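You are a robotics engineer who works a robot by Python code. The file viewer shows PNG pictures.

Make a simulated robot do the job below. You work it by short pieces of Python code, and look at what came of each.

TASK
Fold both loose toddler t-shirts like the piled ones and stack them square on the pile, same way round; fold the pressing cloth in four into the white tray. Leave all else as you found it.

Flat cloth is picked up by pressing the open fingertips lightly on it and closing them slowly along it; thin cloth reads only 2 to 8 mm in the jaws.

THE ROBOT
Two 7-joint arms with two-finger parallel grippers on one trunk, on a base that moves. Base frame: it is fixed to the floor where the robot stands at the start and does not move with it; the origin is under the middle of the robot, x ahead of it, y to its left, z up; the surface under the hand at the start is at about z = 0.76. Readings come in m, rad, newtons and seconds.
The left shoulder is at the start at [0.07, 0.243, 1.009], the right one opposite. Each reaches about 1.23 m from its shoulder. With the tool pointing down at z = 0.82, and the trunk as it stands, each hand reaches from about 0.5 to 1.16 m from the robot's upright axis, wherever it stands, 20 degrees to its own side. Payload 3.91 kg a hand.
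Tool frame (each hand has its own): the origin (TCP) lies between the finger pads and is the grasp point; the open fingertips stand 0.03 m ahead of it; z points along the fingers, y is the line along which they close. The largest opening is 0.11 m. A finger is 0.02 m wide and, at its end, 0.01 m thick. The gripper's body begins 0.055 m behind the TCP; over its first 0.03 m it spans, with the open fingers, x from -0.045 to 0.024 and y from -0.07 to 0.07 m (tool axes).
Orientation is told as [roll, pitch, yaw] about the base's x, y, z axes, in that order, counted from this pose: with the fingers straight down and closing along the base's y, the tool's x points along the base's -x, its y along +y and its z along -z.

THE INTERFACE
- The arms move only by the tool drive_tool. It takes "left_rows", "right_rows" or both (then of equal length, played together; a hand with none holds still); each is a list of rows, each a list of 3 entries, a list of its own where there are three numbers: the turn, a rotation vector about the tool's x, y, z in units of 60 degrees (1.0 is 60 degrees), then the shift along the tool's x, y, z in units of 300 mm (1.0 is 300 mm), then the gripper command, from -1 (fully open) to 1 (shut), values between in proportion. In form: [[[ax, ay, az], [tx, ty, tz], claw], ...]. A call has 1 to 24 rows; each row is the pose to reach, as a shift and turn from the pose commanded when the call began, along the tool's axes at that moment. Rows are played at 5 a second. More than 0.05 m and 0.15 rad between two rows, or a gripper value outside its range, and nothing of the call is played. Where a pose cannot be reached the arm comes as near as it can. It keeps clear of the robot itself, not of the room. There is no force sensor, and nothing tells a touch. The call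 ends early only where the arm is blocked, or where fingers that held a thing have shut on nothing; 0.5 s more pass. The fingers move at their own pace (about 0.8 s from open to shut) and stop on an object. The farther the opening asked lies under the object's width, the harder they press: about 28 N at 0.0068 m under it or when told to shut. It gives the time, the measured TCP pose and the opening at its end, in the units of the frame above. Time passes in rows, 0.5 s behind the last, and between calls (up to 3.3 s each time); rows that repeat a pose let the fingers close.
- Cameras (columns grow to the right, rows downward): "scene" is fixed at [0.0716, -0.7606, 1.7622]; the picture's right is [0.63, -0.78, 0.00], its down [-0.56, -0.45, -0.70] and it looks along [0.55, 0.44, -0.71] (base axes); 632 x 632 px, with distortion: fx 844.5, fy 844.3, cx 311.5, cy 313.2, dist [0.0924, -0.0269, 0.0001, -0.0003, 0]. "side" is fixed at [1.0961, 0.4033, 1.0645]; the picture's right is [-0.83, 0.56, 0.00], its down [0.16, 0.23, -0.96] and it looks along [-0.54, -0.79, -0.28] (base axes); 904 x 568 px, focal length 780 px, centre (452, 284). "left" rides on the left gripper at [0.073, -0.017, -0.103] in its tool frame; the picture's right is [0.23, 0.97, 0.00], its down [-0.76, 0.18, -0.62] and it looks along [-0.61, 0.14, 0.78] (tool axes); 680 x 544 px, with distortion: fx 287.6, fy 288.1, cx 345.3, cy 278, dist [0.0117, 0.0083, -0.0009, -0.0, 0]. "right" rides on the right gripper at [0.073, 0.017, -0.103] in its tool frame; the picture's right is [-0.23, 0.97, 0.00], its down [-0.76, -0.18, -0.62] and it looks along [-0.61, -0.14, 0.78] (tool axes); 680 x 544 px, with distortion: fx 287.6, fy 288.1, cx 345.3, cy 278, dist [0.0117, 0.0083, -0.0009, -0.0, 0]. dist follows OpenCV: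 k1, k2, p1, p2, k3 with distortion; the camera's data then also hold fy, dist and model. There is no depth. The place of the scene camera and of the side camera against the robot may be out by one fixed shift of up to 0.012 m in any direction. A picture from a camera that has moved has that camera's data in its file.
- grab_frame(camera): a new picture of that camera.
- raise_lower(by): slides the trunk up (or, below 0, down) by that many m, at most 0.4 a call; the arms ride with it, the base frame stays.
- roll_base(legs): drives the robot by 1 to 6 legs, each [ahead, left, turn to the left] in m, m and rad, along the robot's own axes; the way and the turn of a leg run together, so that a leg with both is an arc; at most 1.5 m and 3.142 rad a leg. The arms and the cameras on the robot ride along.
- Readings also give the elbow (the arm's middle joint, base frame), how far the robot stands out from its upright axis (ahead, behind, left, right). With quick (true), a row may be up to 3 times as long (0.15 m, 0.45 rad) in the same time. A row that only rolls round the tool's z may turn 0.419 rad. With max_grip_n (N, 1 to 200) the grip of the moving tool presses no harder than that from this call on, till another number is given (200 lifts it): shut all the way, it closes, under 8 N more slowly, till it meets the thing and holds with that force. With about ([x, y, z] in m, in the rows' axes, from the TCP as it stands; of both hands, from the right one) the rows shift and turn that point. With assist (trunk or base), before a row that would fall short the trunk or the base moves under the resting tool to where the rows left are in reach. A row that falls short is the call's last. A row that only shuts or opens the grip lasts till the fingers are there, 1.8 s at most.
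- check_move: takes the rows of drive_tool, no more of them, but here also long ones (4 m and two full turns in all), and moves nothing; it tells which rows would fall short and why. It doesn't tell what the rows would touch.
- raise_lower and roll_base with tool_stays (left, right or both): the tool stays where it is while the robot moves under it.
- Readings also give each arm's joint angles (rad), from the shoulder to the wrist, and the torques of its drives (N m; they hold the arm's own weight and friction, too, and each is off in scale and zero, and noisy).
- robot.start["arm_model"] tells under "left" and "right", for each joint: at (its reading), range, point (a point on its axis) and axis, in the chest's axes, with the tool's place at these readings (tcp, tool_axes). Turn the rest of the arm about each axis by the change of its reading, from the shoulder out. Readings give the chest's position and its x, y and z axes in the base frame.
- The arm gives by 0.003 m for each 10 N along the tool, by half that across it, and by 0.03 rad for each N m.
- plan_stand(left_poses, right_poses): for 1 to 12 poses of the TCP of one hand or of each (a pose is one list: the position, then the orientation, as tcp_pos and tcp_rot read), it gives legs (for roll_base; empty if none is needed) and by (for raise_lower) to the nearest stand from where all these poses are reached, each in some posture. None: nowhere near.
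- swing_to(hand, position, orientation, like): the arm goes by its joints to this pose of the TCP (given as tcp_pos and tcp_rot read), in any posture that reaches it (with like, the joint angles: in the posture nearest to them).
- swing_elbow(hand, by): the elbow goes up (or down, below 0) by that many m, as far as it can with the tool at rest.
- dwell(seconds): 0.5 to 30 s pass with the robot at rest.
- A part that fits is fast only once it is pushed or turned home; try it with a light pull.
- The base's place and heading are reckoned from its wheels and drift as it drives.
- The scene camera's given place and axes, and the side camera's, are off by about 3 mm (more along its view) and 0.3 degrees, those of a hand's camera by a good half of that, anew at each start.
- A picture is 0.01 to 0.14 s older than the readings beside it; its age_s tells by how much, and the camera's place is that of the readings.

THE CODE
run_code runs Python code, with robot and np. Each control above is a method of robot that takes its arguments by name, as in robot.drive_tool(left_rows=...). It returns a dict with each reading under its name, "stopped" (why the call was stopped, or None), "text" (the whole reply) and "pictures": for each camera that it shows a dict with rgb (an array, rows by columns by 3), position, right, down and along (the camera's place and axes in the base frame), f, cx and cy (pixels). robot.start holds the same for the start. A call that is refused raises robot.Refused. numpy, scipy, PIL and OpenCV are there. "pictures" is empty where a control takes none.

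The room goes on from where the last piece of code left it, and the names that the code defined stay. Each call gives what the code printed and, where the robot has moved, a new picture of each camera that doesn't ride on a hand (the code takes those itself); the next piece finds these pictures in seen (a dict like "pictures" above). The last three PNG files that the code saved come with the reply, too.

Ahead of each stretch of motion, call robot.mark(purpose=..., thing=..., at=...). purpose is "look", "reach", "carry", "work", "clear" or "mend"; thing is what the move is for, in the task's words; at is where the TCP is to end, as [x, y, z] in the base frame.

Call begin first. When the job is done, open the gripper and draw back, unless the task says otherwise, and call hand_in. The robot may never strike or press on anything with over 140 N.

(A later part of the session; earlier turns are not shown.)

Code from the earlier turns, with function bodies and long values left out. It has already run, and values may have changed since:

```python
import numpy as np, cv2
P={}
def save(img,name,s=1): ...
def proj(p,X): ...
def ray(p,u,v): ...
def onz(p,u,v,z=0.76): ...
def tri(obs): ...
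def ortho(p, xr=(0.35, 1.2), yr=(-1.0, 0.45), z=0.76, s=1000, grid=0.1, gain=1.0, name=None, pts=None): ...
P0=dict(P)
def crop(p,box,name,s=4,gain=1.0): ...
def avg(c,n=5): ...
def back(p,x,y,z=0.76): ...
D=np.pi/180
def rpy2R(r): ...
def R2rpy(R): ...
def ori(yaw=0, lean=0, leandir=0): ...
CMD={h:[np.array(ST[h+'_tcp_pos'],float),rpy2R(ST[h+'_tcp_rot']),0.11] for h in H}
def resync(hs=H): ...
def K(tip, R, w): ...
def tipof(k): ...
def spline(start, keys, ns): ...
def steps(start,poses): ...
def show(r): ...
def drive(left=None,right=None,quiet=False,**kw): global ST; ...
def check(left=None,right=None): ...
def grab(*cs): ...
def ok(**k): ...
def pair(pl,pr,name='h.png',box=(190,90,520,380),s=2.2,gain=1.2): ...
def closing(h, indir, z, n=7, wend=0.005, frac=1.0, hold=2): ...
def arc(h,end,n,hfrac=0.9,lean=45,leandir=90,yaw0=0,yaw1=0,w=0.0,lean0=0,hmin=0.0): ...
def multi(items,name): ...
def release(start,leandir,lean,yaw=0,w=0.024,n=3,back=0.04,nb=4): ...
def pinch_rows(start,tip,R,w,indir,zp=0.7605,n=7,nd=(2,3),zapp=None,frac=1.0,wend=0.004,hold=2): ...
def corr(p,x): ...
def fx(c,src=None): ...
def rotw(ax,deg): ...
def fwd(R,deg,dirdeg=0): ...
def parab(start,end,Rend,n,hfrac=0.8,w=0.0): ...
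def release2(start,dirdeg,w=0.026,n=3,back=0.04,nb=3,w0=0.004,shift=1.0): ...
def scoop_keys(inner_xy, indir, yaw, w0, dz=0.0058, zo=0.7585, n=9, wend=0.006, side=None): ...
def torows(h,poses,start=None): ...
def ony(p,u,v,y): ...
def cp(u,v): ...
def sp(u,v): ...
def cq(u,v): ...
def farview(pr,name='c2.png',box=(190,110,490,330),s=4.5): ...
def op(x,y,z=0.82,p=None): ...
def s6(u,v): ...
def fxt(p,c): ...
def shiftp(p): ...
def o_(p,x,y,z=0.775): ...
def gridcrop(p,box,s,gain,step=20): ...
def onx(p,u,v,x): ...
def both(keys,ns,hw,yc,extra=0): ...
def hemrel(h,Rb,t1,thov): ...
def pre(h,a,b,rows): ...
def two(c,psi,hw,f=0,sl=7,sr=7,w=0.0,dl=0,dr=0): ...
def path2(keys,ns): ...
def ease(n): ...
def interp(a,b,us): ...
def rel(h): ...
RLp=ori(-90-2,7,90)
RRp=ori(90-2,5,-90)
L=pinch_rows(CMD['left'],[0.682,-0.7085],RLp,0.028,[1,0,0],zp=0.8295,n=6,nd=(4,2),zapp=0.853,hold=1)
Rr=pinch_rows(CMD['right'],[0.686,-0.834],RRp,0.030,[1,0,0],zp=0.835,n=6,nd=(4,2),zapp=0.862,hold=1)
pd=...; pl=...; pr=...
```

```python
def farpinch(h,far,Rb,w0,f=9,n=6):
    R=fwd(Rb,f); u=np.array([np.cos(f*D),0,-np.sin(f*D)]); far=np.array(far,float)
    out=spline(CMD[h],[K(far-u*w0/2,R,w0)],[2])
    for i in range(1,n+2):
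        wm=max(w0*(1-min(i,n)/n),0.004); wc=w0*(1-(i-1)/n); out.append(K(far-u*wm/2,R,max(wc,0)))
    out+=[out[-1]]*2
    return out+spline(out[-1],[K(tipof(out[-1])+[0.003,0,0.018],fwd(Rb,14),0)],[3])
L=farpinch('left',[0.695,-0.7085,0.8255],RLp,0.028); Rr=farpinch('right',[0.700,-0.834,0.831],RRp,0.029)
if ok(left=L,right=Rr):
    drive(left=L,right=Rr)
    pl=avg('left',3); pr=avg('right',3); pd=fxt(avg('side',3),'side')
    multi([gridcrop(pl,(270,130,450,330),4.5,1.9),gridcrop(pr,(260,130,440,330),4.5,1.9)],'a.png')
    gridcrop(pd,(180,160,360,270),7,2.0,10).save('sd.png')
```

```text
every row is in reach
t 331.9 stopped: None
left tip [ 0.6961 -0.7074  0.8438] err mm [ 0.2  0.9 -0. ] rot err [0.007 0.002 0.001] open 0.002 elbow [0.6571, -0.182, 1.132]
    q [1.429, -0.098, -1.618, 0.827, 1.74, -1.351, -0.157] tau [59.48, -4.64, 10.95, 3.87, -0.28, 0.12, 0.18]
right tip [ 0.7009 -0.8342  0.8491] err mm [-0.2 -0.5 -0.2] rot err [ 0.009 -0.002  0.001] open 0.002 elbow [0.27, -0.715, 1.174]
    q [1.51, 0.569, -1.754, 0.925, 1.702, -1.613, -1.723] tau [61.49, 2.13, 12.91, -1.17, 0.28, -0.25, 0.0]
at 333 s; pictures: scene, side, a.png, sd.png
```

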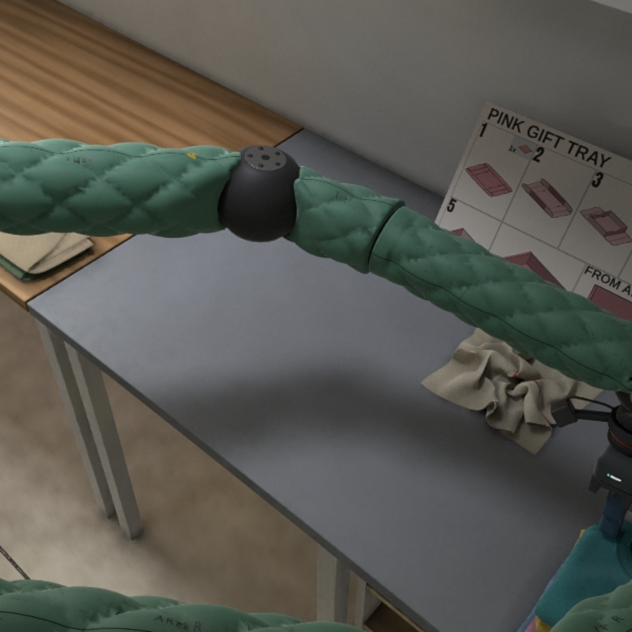

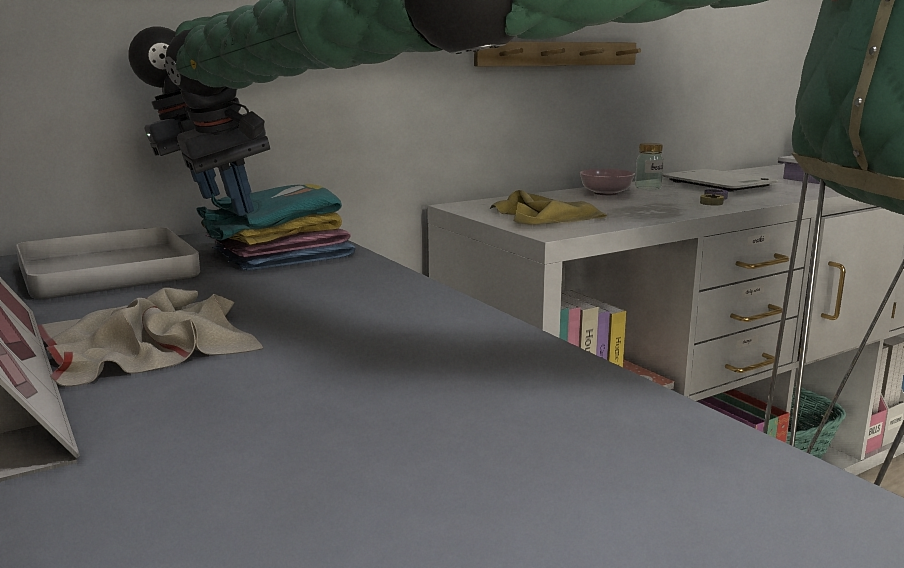

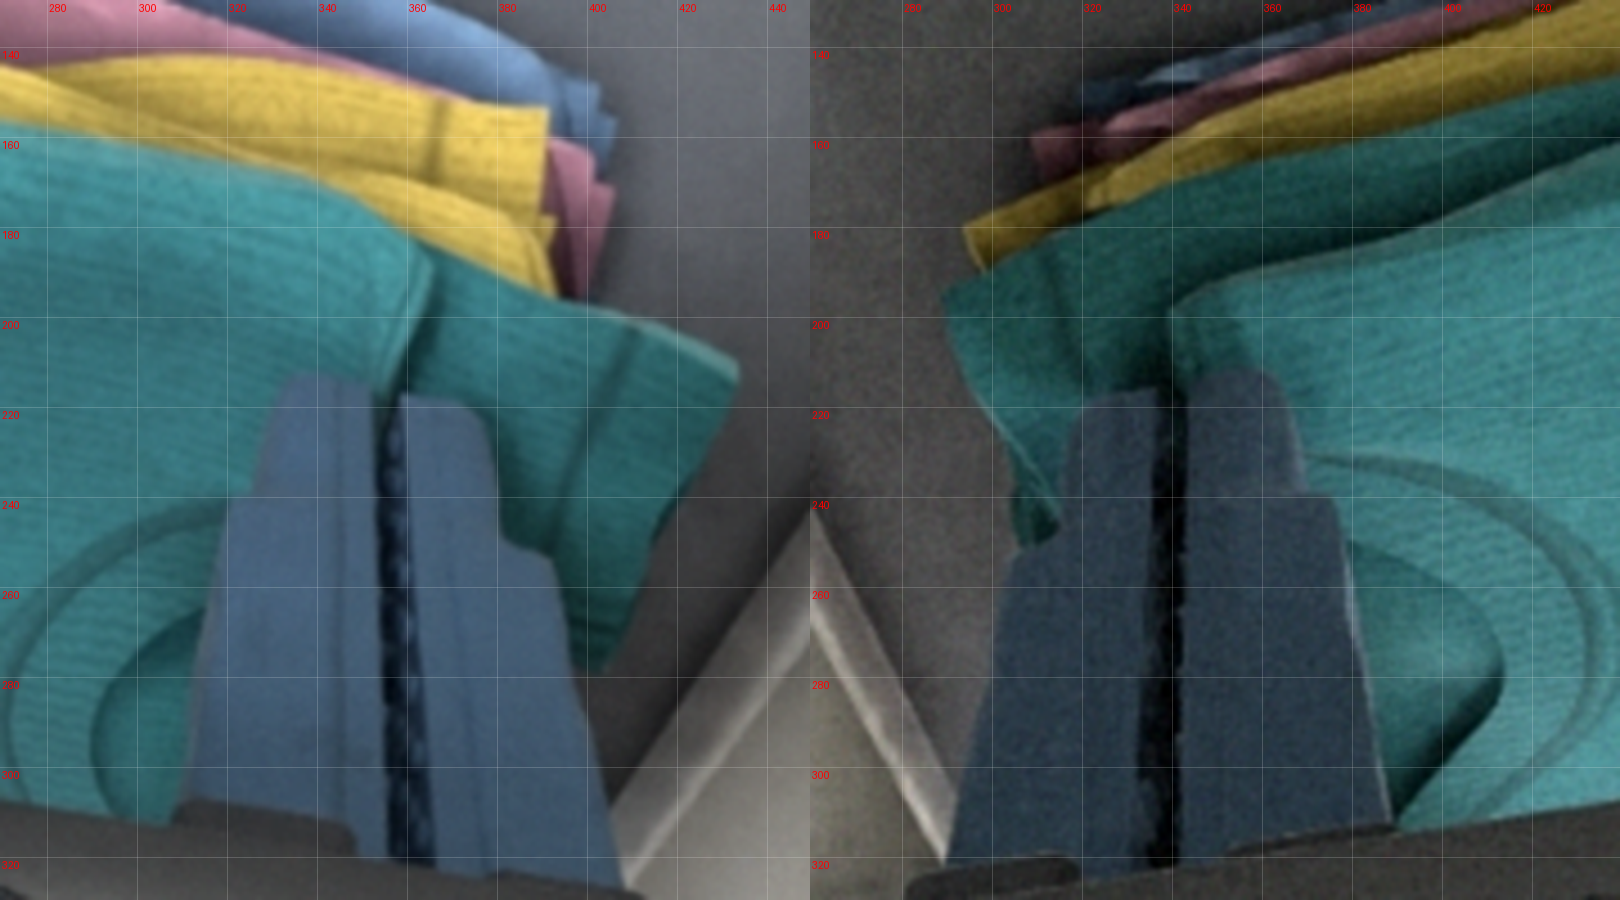

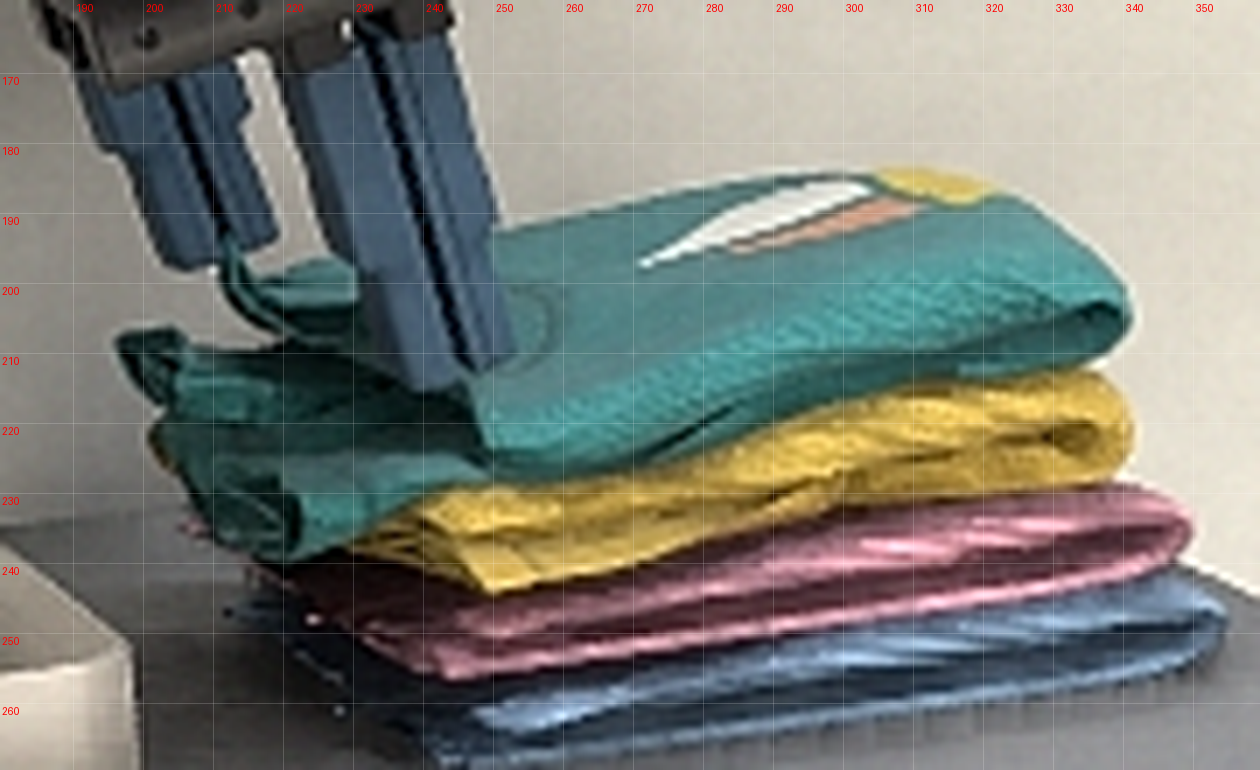

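```python
def fin(h,Rb,dz):
    t=tipof(CMD[h])
    a=spline(CMD[h],[K(t+[0.010,0,0.002],fwd(Rb,18),0),K(t+[0.013,0,dz],fwd(Rb,20),0)],[2,2])
    b=release2(a[-1],0,w=0.018,n=2,back=0.0,nb=1,w0=0.002,shift=0.6)[:-1]
    t=tipof(b[-1]); R=b[-1][1]
    return a+b+spline(b[-1],[K(t-R[:,2]*0.06+[0.0,0,0],fwd(R,-8),0.018)],[4])
L=fin('left',RLp,-0.005); Rr=fin('right',RRp,-0.006)
if ok(left=L,right=Rr):
    robot.mark(purpose='work',thing='teal t-shirt (drawing the chest flat)',at=[float(v) for v in L[3][0]])
    drive(left=L[:4],right=Rr[:4],quiet=True)
    robot.mark(purpose='clear',thing='teal t-shirt on the pile',at=[float(v) for v in L[-1][0]])
    drive(left=L[4:],right=Rr[4:])
    pl=avg('left',4); pr=avg('right',4); pd=fxt(avg('side',4),'side')
    multi([ortho(p,(0.50,0.78),(-0.89,-0.64),0.84,3000,0.02,g) for p,g in((pl,1.8),(pr,1.8))],'b.png')
    gridcrop(pd,(180,160,370,280),7,2.0,10).save('sd.png')
```

```text
every row is in reach
t 337.3 stopped: None
left tip [ 0.7248 -0.7008  0.8962] err mm [-0.1  0.1 -0.1] rot err [ 0.007 -0.001 -0.001] open 0.0178 elbow [0.668, -0.174, 1.165]
    q [1.497, -0.073, -1.621, 0.84, 1.761, -1.388, -0.164] tau [60.06, -2.85, 11.94, 2.45, -0.04, 0.03, 0.1]
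right tip [ 0.7295 -0.8392  0.9011] err mm [-0.5 -0.3 -0.1] rot err [ 0.006 -0.     0.004] open 0.0178 elbow [0.29, -0.704, 1.198]
    q [1.566, 0.527, -1.754, 0.857, 1.726, -1.641, -1.752] tau [62.52, -0.55, 12.86, -1.73, 0.39, -0.31, -0.01]
at 337 s; pictures: scene, side, b.png, sd.png
```

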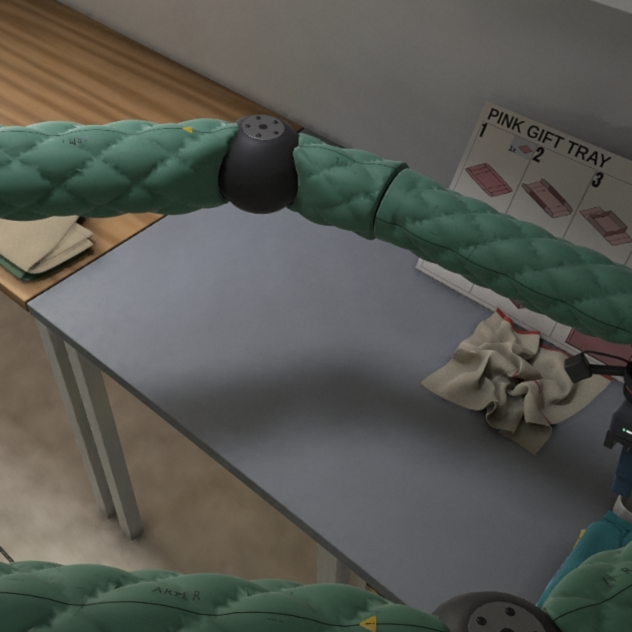

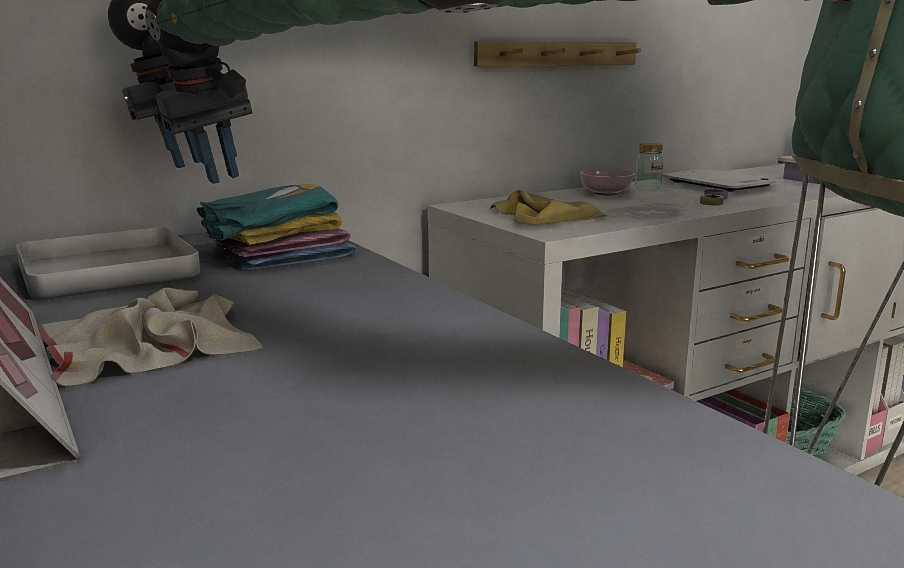

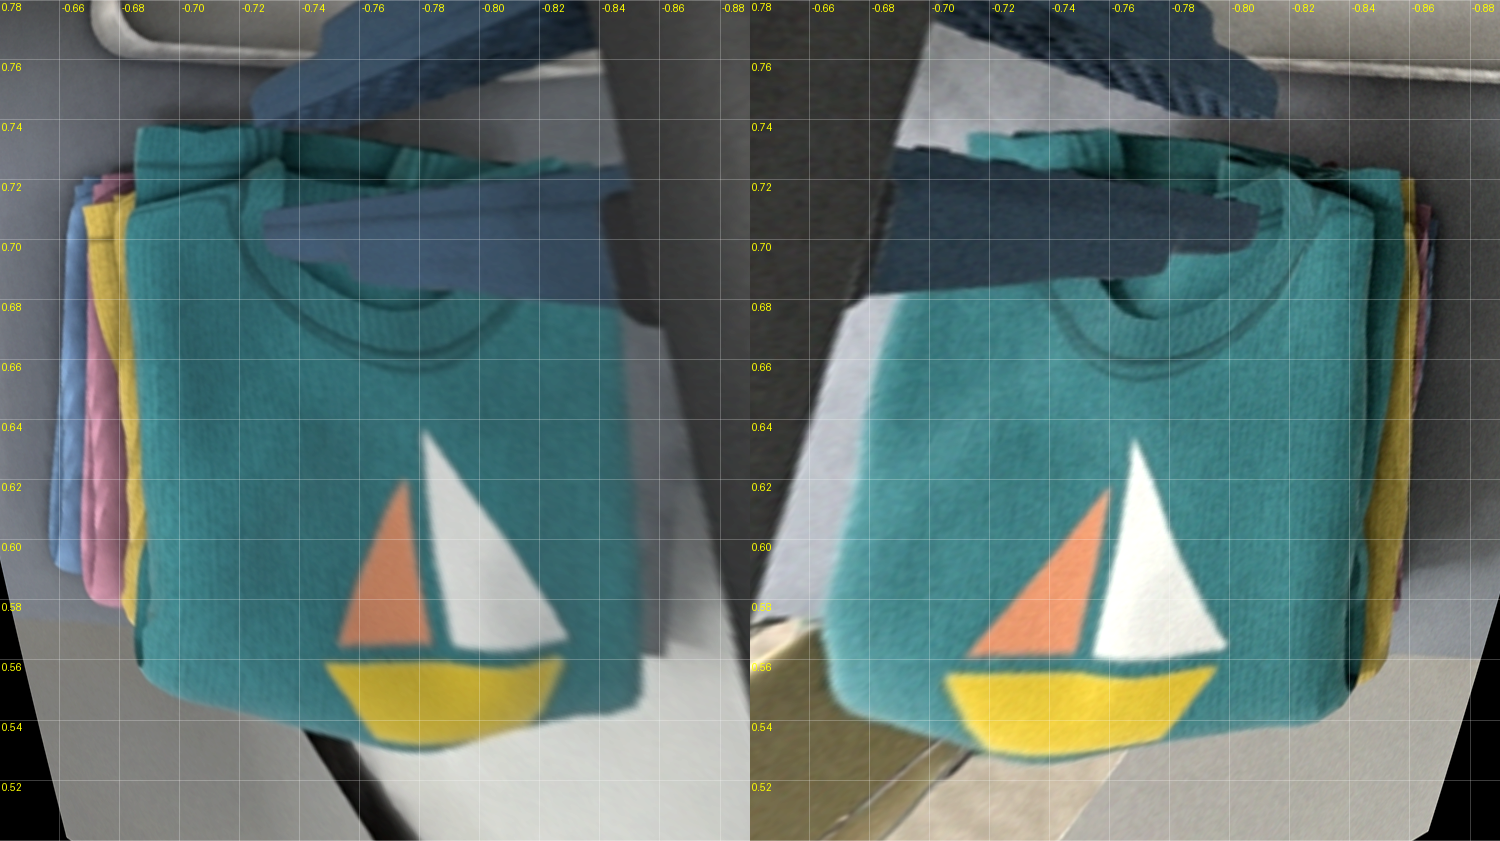

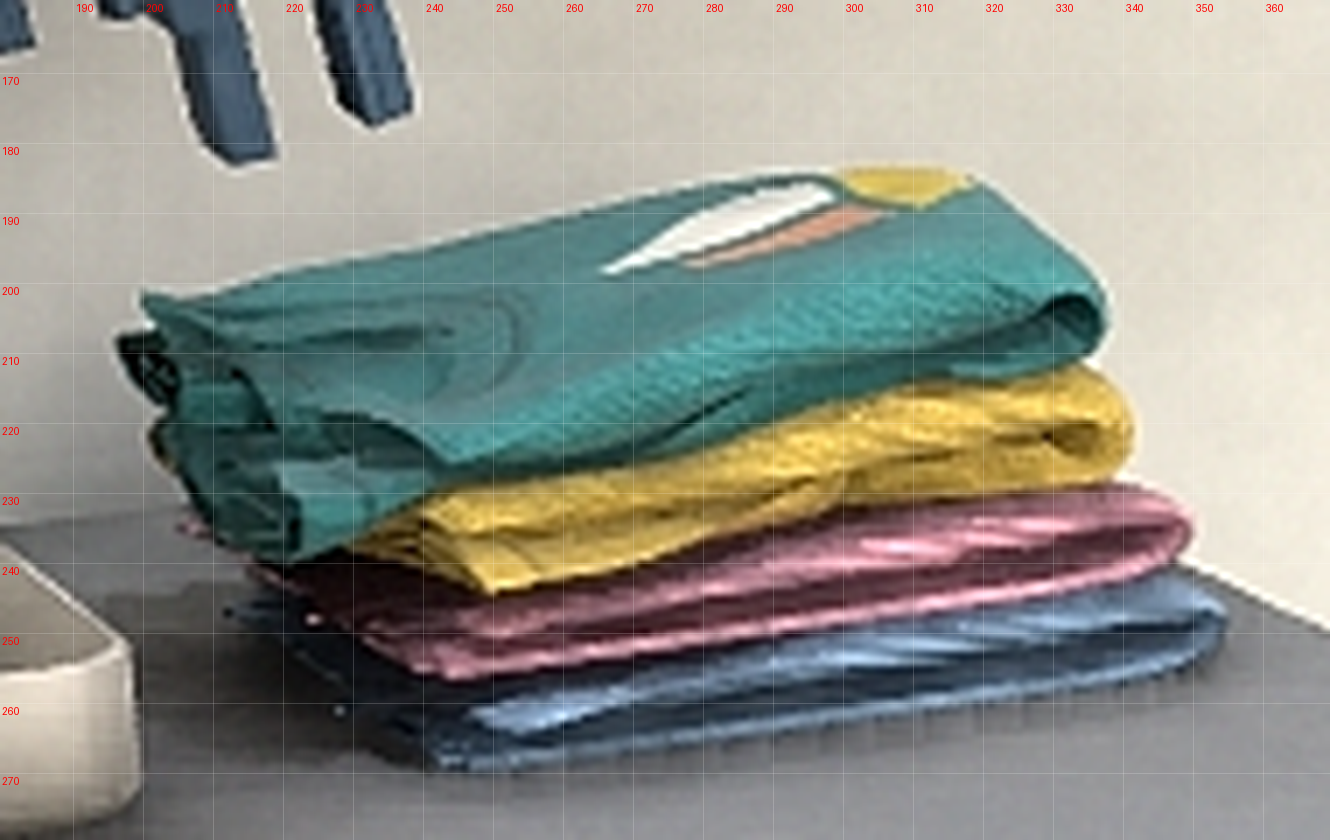

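```python
ps=fxt(avg('scene',8),'scene'); pd=fxt(avg('side',8),'side')
gridcrop(ps,(410,295,625,465),7,1.9).save('a.png')
gridcrop(pd,(25,275,275,400),7,1.9).save('b.png')
print(type(P), list(P.keys()) if isinstance(P,dict) else None, type(P0), list(P0.keys()) if isinstance(P0,dict) else None)
pair(pl,pr,'h.png',box=(0,0,680,544),s=1.2,gain=1.5)
```

```text
<class 'dict'> ['scene', 'side', 'left', 'right'] <class 'dict'> ['scene', 'side', 'left', 'right']
at 337 s; pictures: a.png, b.png, h.png
```

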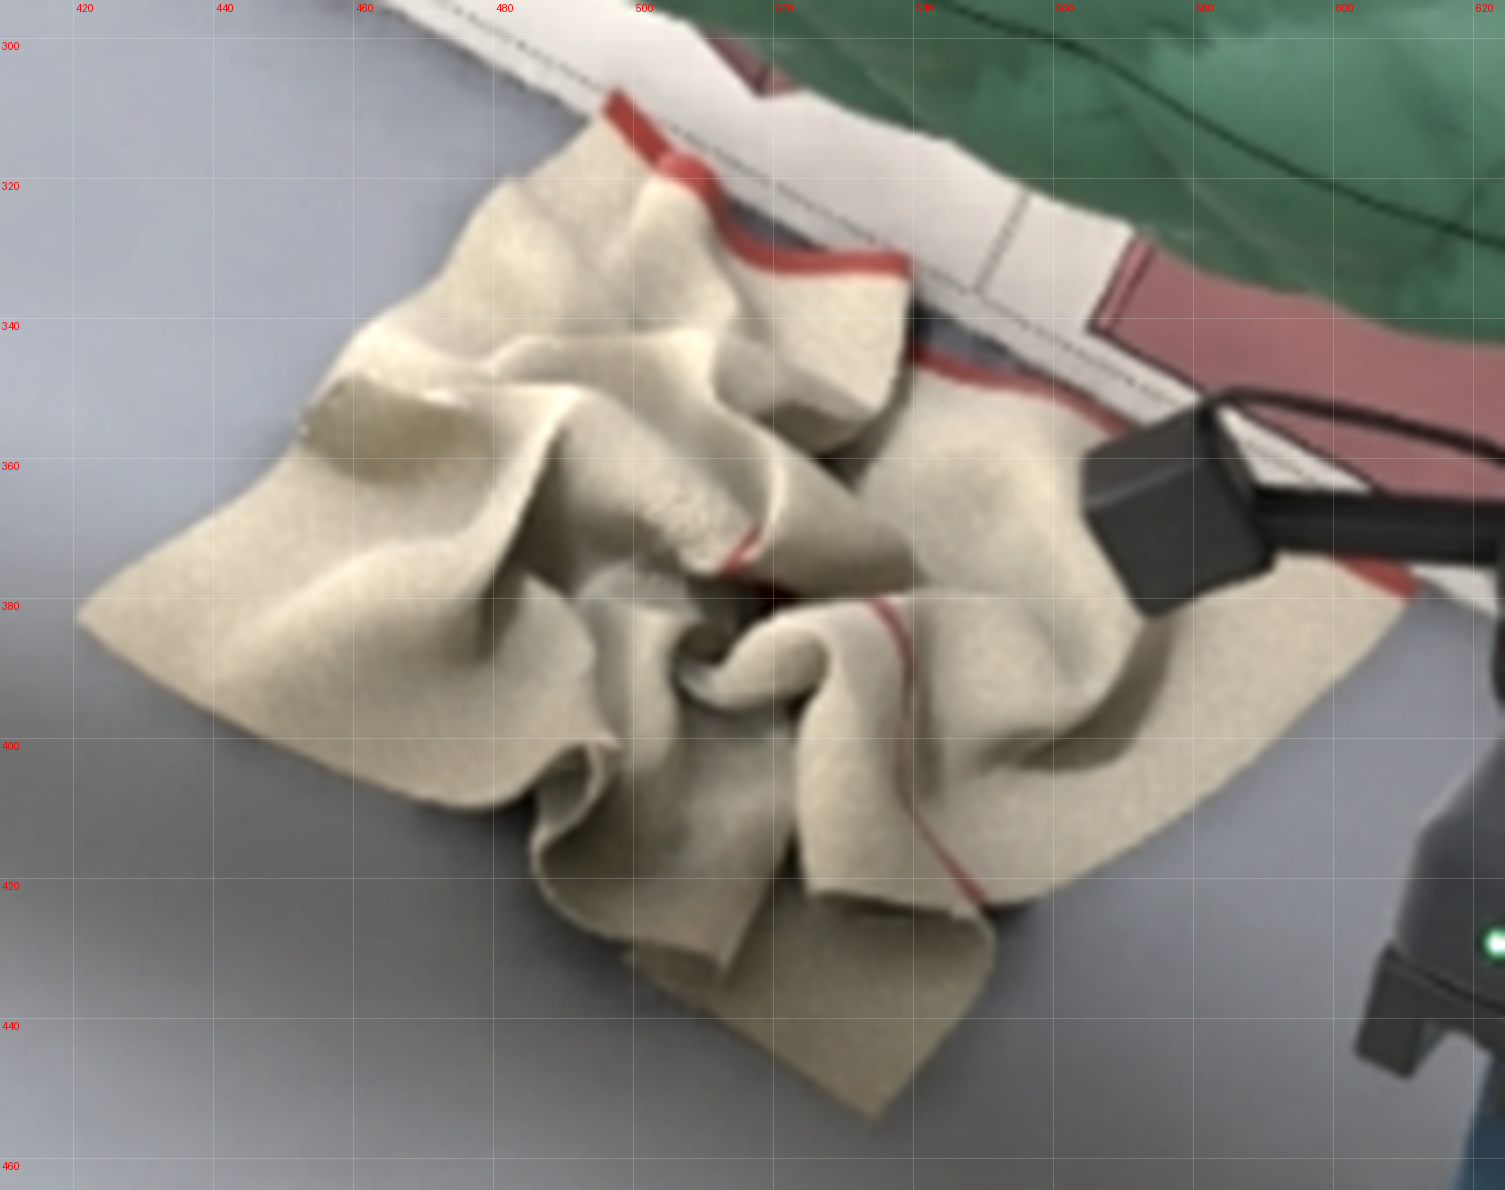

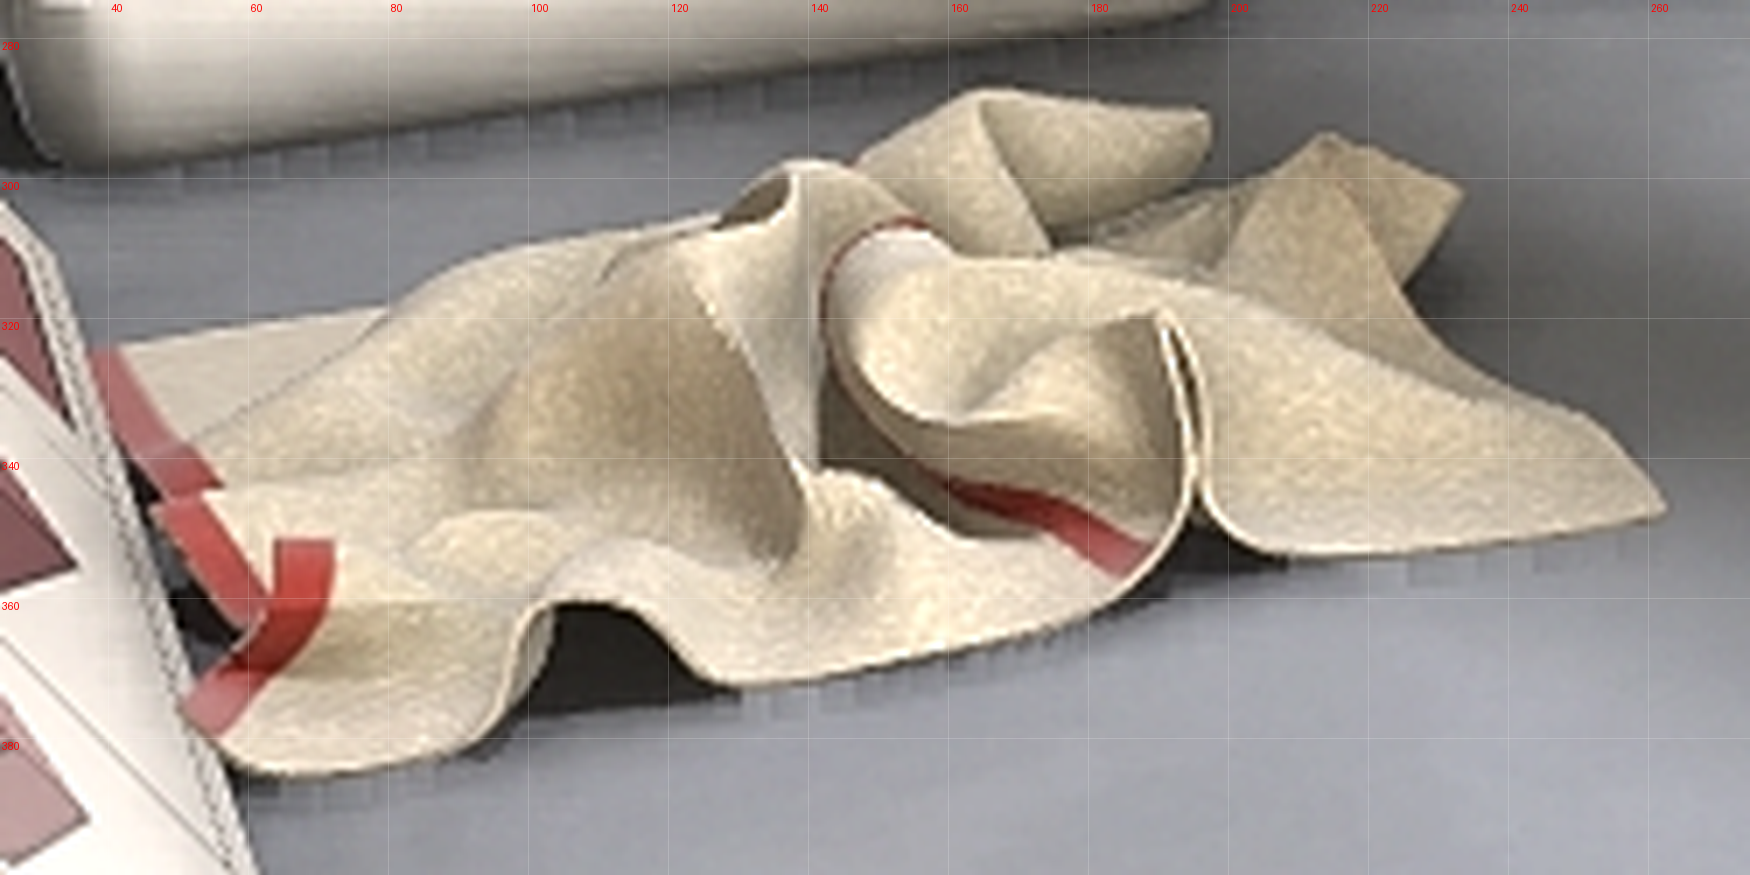

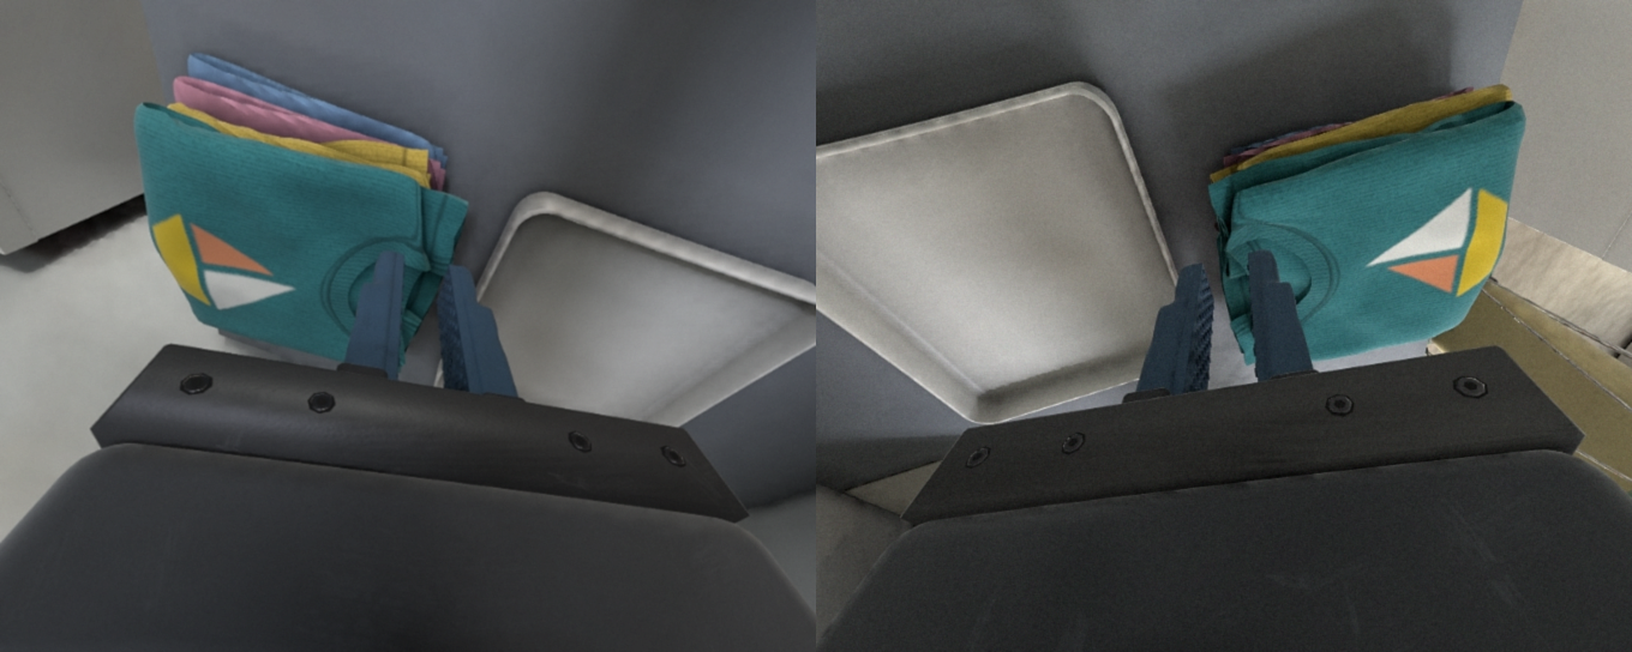

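```python
print('NL',onz(ps,420,382,0.762).round(4),onz(pd,262,347,0.762).round(4),tri([(ps,420,382),(pd,262,347)]))
for uv in ((440,396),(460,406),(440,368),(535,454),(499,432),(550,433),(611,378),(497,308)): print(uv,onz(ps,*uv,0.762).round(4))
multi([ortho(pl,(0.72,1.04),(-0.94,-0.64),0.80,2500,0.02,1.5),ortho(pr,(0.72,1.04),(-0.94,-0.64),0.80,2500,0.02,1.5)],'a.png')
multi([ortho(pl,(0.72,1.04),(-0.94,-0.64),0.765,2500,0.02,1.5),ortho(pr,(0.72,1.04),(-0.94,-0.64),0.765,2500,0.02,1.5)],'b.png')
ortho(ps,(0.74,1.06),(-0.64,-0.30),0.762,3000,0.02,1.8,'c.png')
```

```text
NL [ 0.806  -0.3643  0.762 ] [ 0.8111 -0.3627  0.762 ] (array([ 0.80900244, -0.36415211,  0.76042927]), [0.0016578061472739673, 0.0016578061472739209])
(440, 396) [ 0.8021 -0.4028  0.762 ]
(460, 406) [ 0.8047 -0.4362  0.762 ]
(440, 368) [ 0.849  -0.3727  0.762 ]
(535, 454) [ 0.7979 -0.5631  0.762 ]
(499, 432) [ 0.7995 -0.5048  0.762 ]
(550, 433) [ 0.8441 -0.5622  0.762 ]
(611, 378) [ 0.995  -0.5845  0.762 ]
(497, 308) [ 1.0186 -0.3745  0.762 ]
at 337 s; pictures: a.png, b.png, c.png
```

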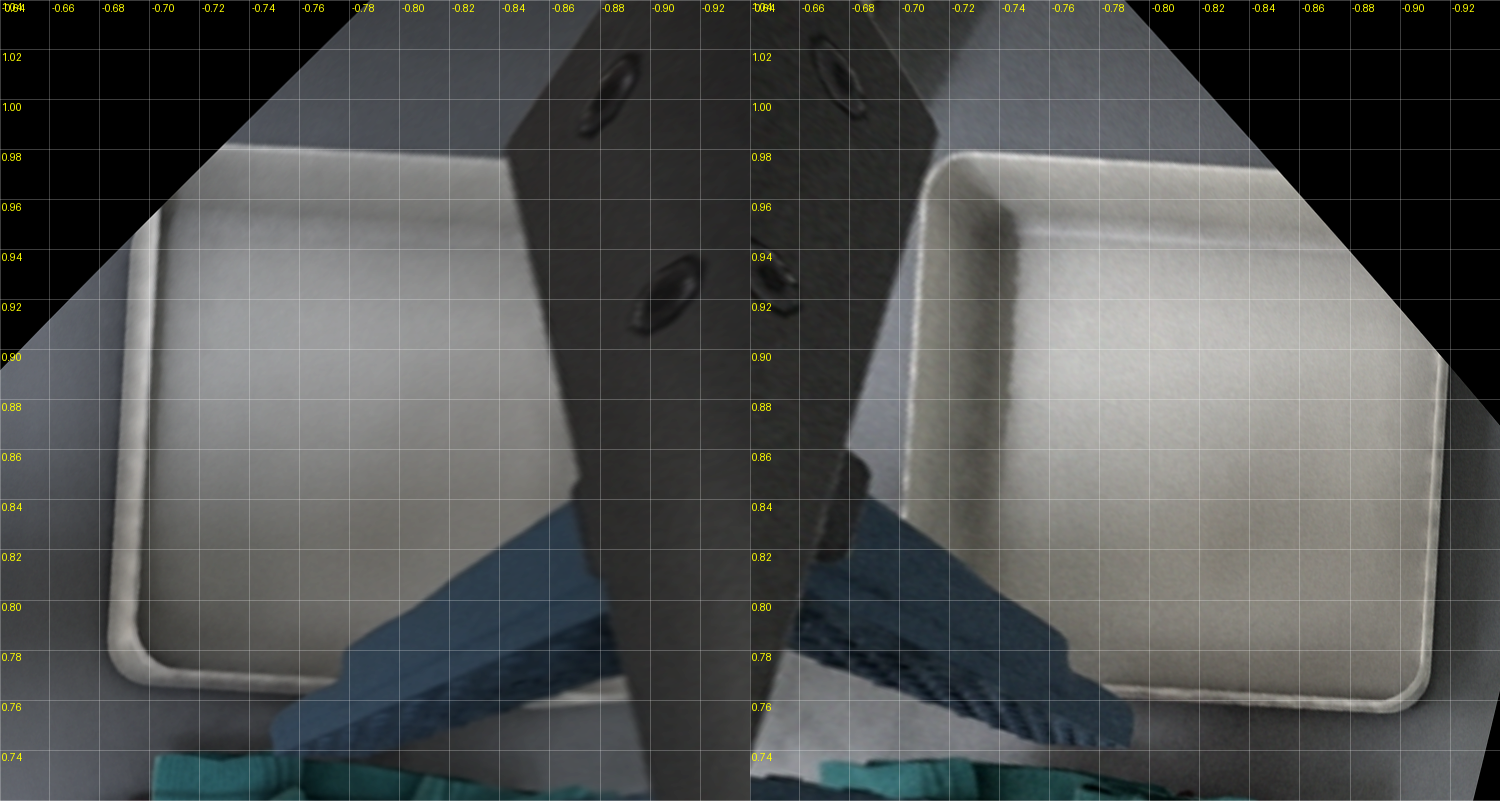

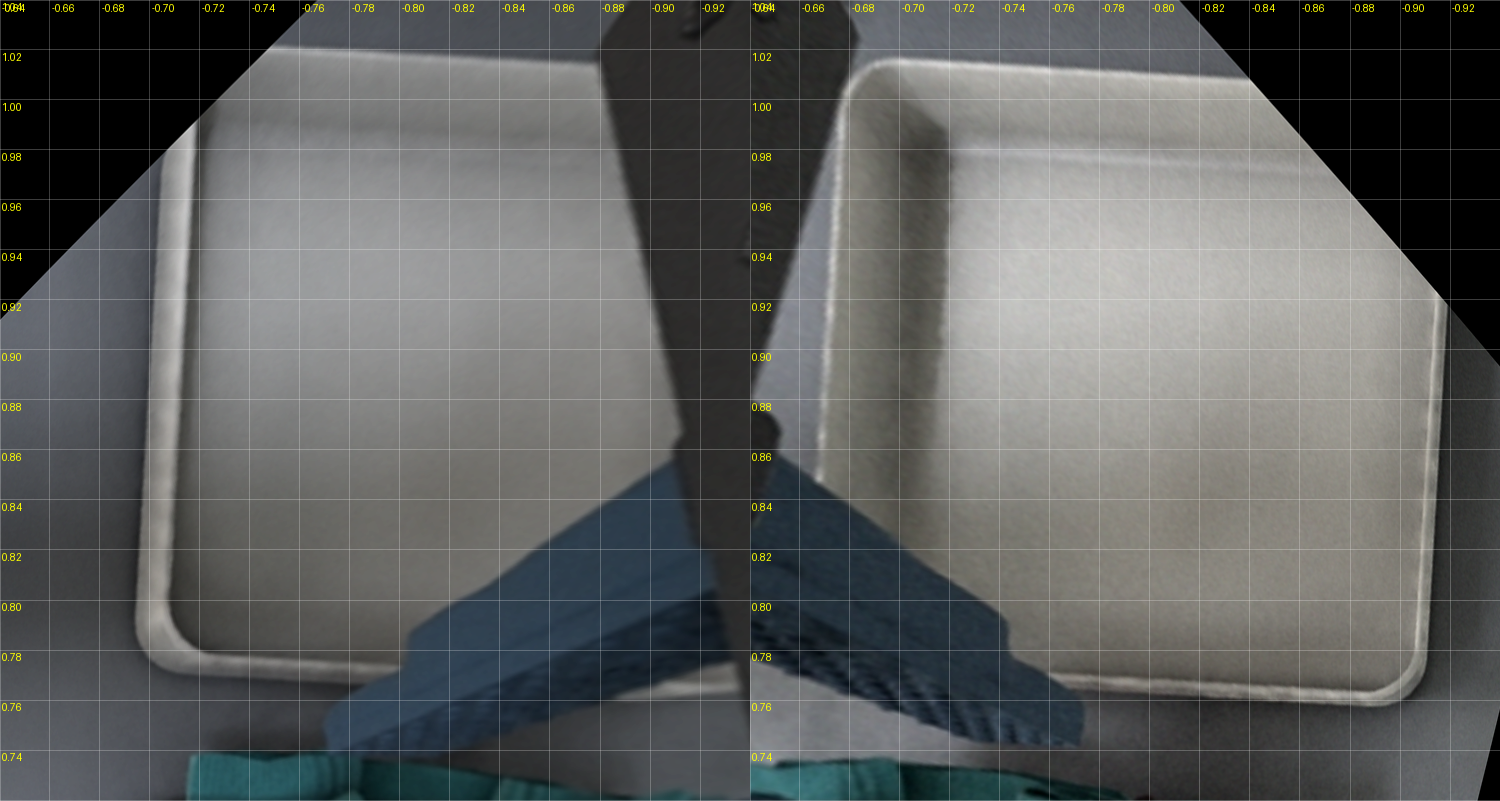

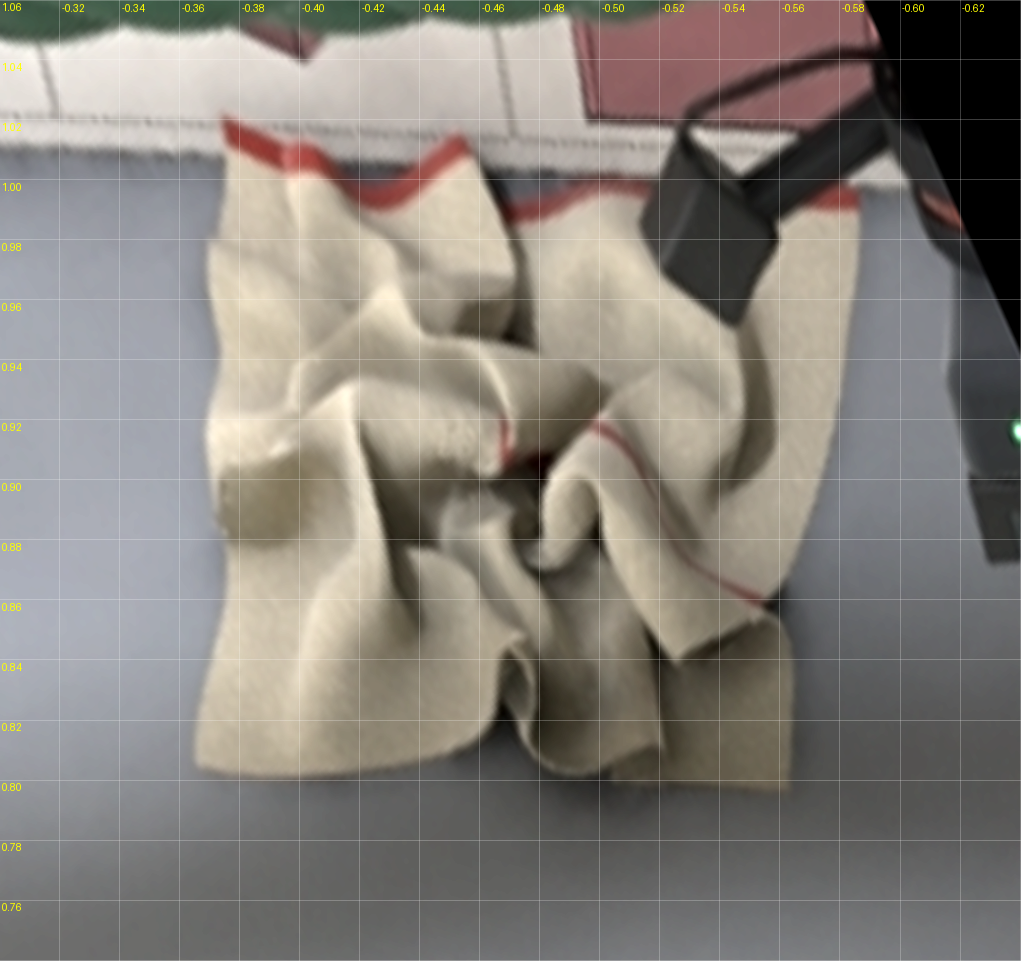

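```python
print('flap',tri([(ps,525,422),(pd,197,291)]),tri([(ps,549,424),(pd,165,288)]),tri([(ps,512,433),(pd,233,302)]))
RLc=ori(-90); RRc=ori(90)
us=ease(12)
L=interp(CMD['left'],K([0.812,-0.381,0.83],RLc,0.032),us); Rr=interp(CMD['right'],K([0.800,-0.550,0.83],RRc,0.032),us)
def bump(rows,hh,us): return [K(tipof(k)+[0,0,hh*4*u*(1-u)],k[1],k[2]) for k,u in zip(rows,us)]
L=bump(L,0.025,us); Rr=bump(Rr,0.025,us)
print(steps(CMD['left'],L),steps(CMD['right'],Rr))
if ok(left=L,right=Rr):
    robot.mark(purpose='reach',thing='pressing cloth (its two near corners)',at=[0.818,-0.381,0.79])
    drive(left=L,right=Rr)
    pl=avg('left',4); pr=avg('right',4); pd=fxt(avg('side',4),'side')
    pair(pl,pr,'h.png',box=(120,60,560,400),s=1.9,gain=1.5)
    multi([ortho(pl,(0.76,0.90),(-0.46,-0.33),0.762,5000,0.01,1.6),ortho(pr,(0.76,0.90),(-0.60,-0.47),0.762,5000,0.01,1.8)],'b.png')
```

```text
flap (array([ 0.82539698, -0.53073215,  0.78377464]), [0.0029131985951269096, 0.002913198595126901]) (array([ 0.85148274, -0.55942639,  0.78208738]), [0.008235346436270217, 0.008235346436269936]) (array([ 0.79433641, -0.52035261,  0.77156476]), [0.0071527536442923265, 0.007152753644292217])
(np.float64(0.036780000546087446), 0.026649989938005277) (np.float64(0.033937560664118696), 0.02531886518790817)
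every row is in reach
t 340.8 stopped: None
left tip [ 0.8118 -0.3811  0.8302] err mm [-0.1 -0.2  0.2] rot err [ 0.002  0.004 -0.002] open 0.0319 elbow [0.7889, 0.11, 1.185]
    q [1.539, 0.501, -1.805, 1.571, 1.536, -1.318, 0.049] tau [52.78, -1.52, 16.31, 2.31, -0.38, -0.09, 0.29]
right tip [ 0.8002 -0.5498  0.83  ] err mm [0.2 0.1 0. ] rot err [0.003 0.    0.003] open 0.0319 elbow [0.322, -0.681, 1.177]
    q [1.524, 0.454, -1.78, 1.356, 1.573, -1.328, -1.211] tau [59.05, 0.51, 16.77, -0.18, 0.31, 0.02, -0.08]
at 341 s; pictures: scene, side, h.png, b.png
```

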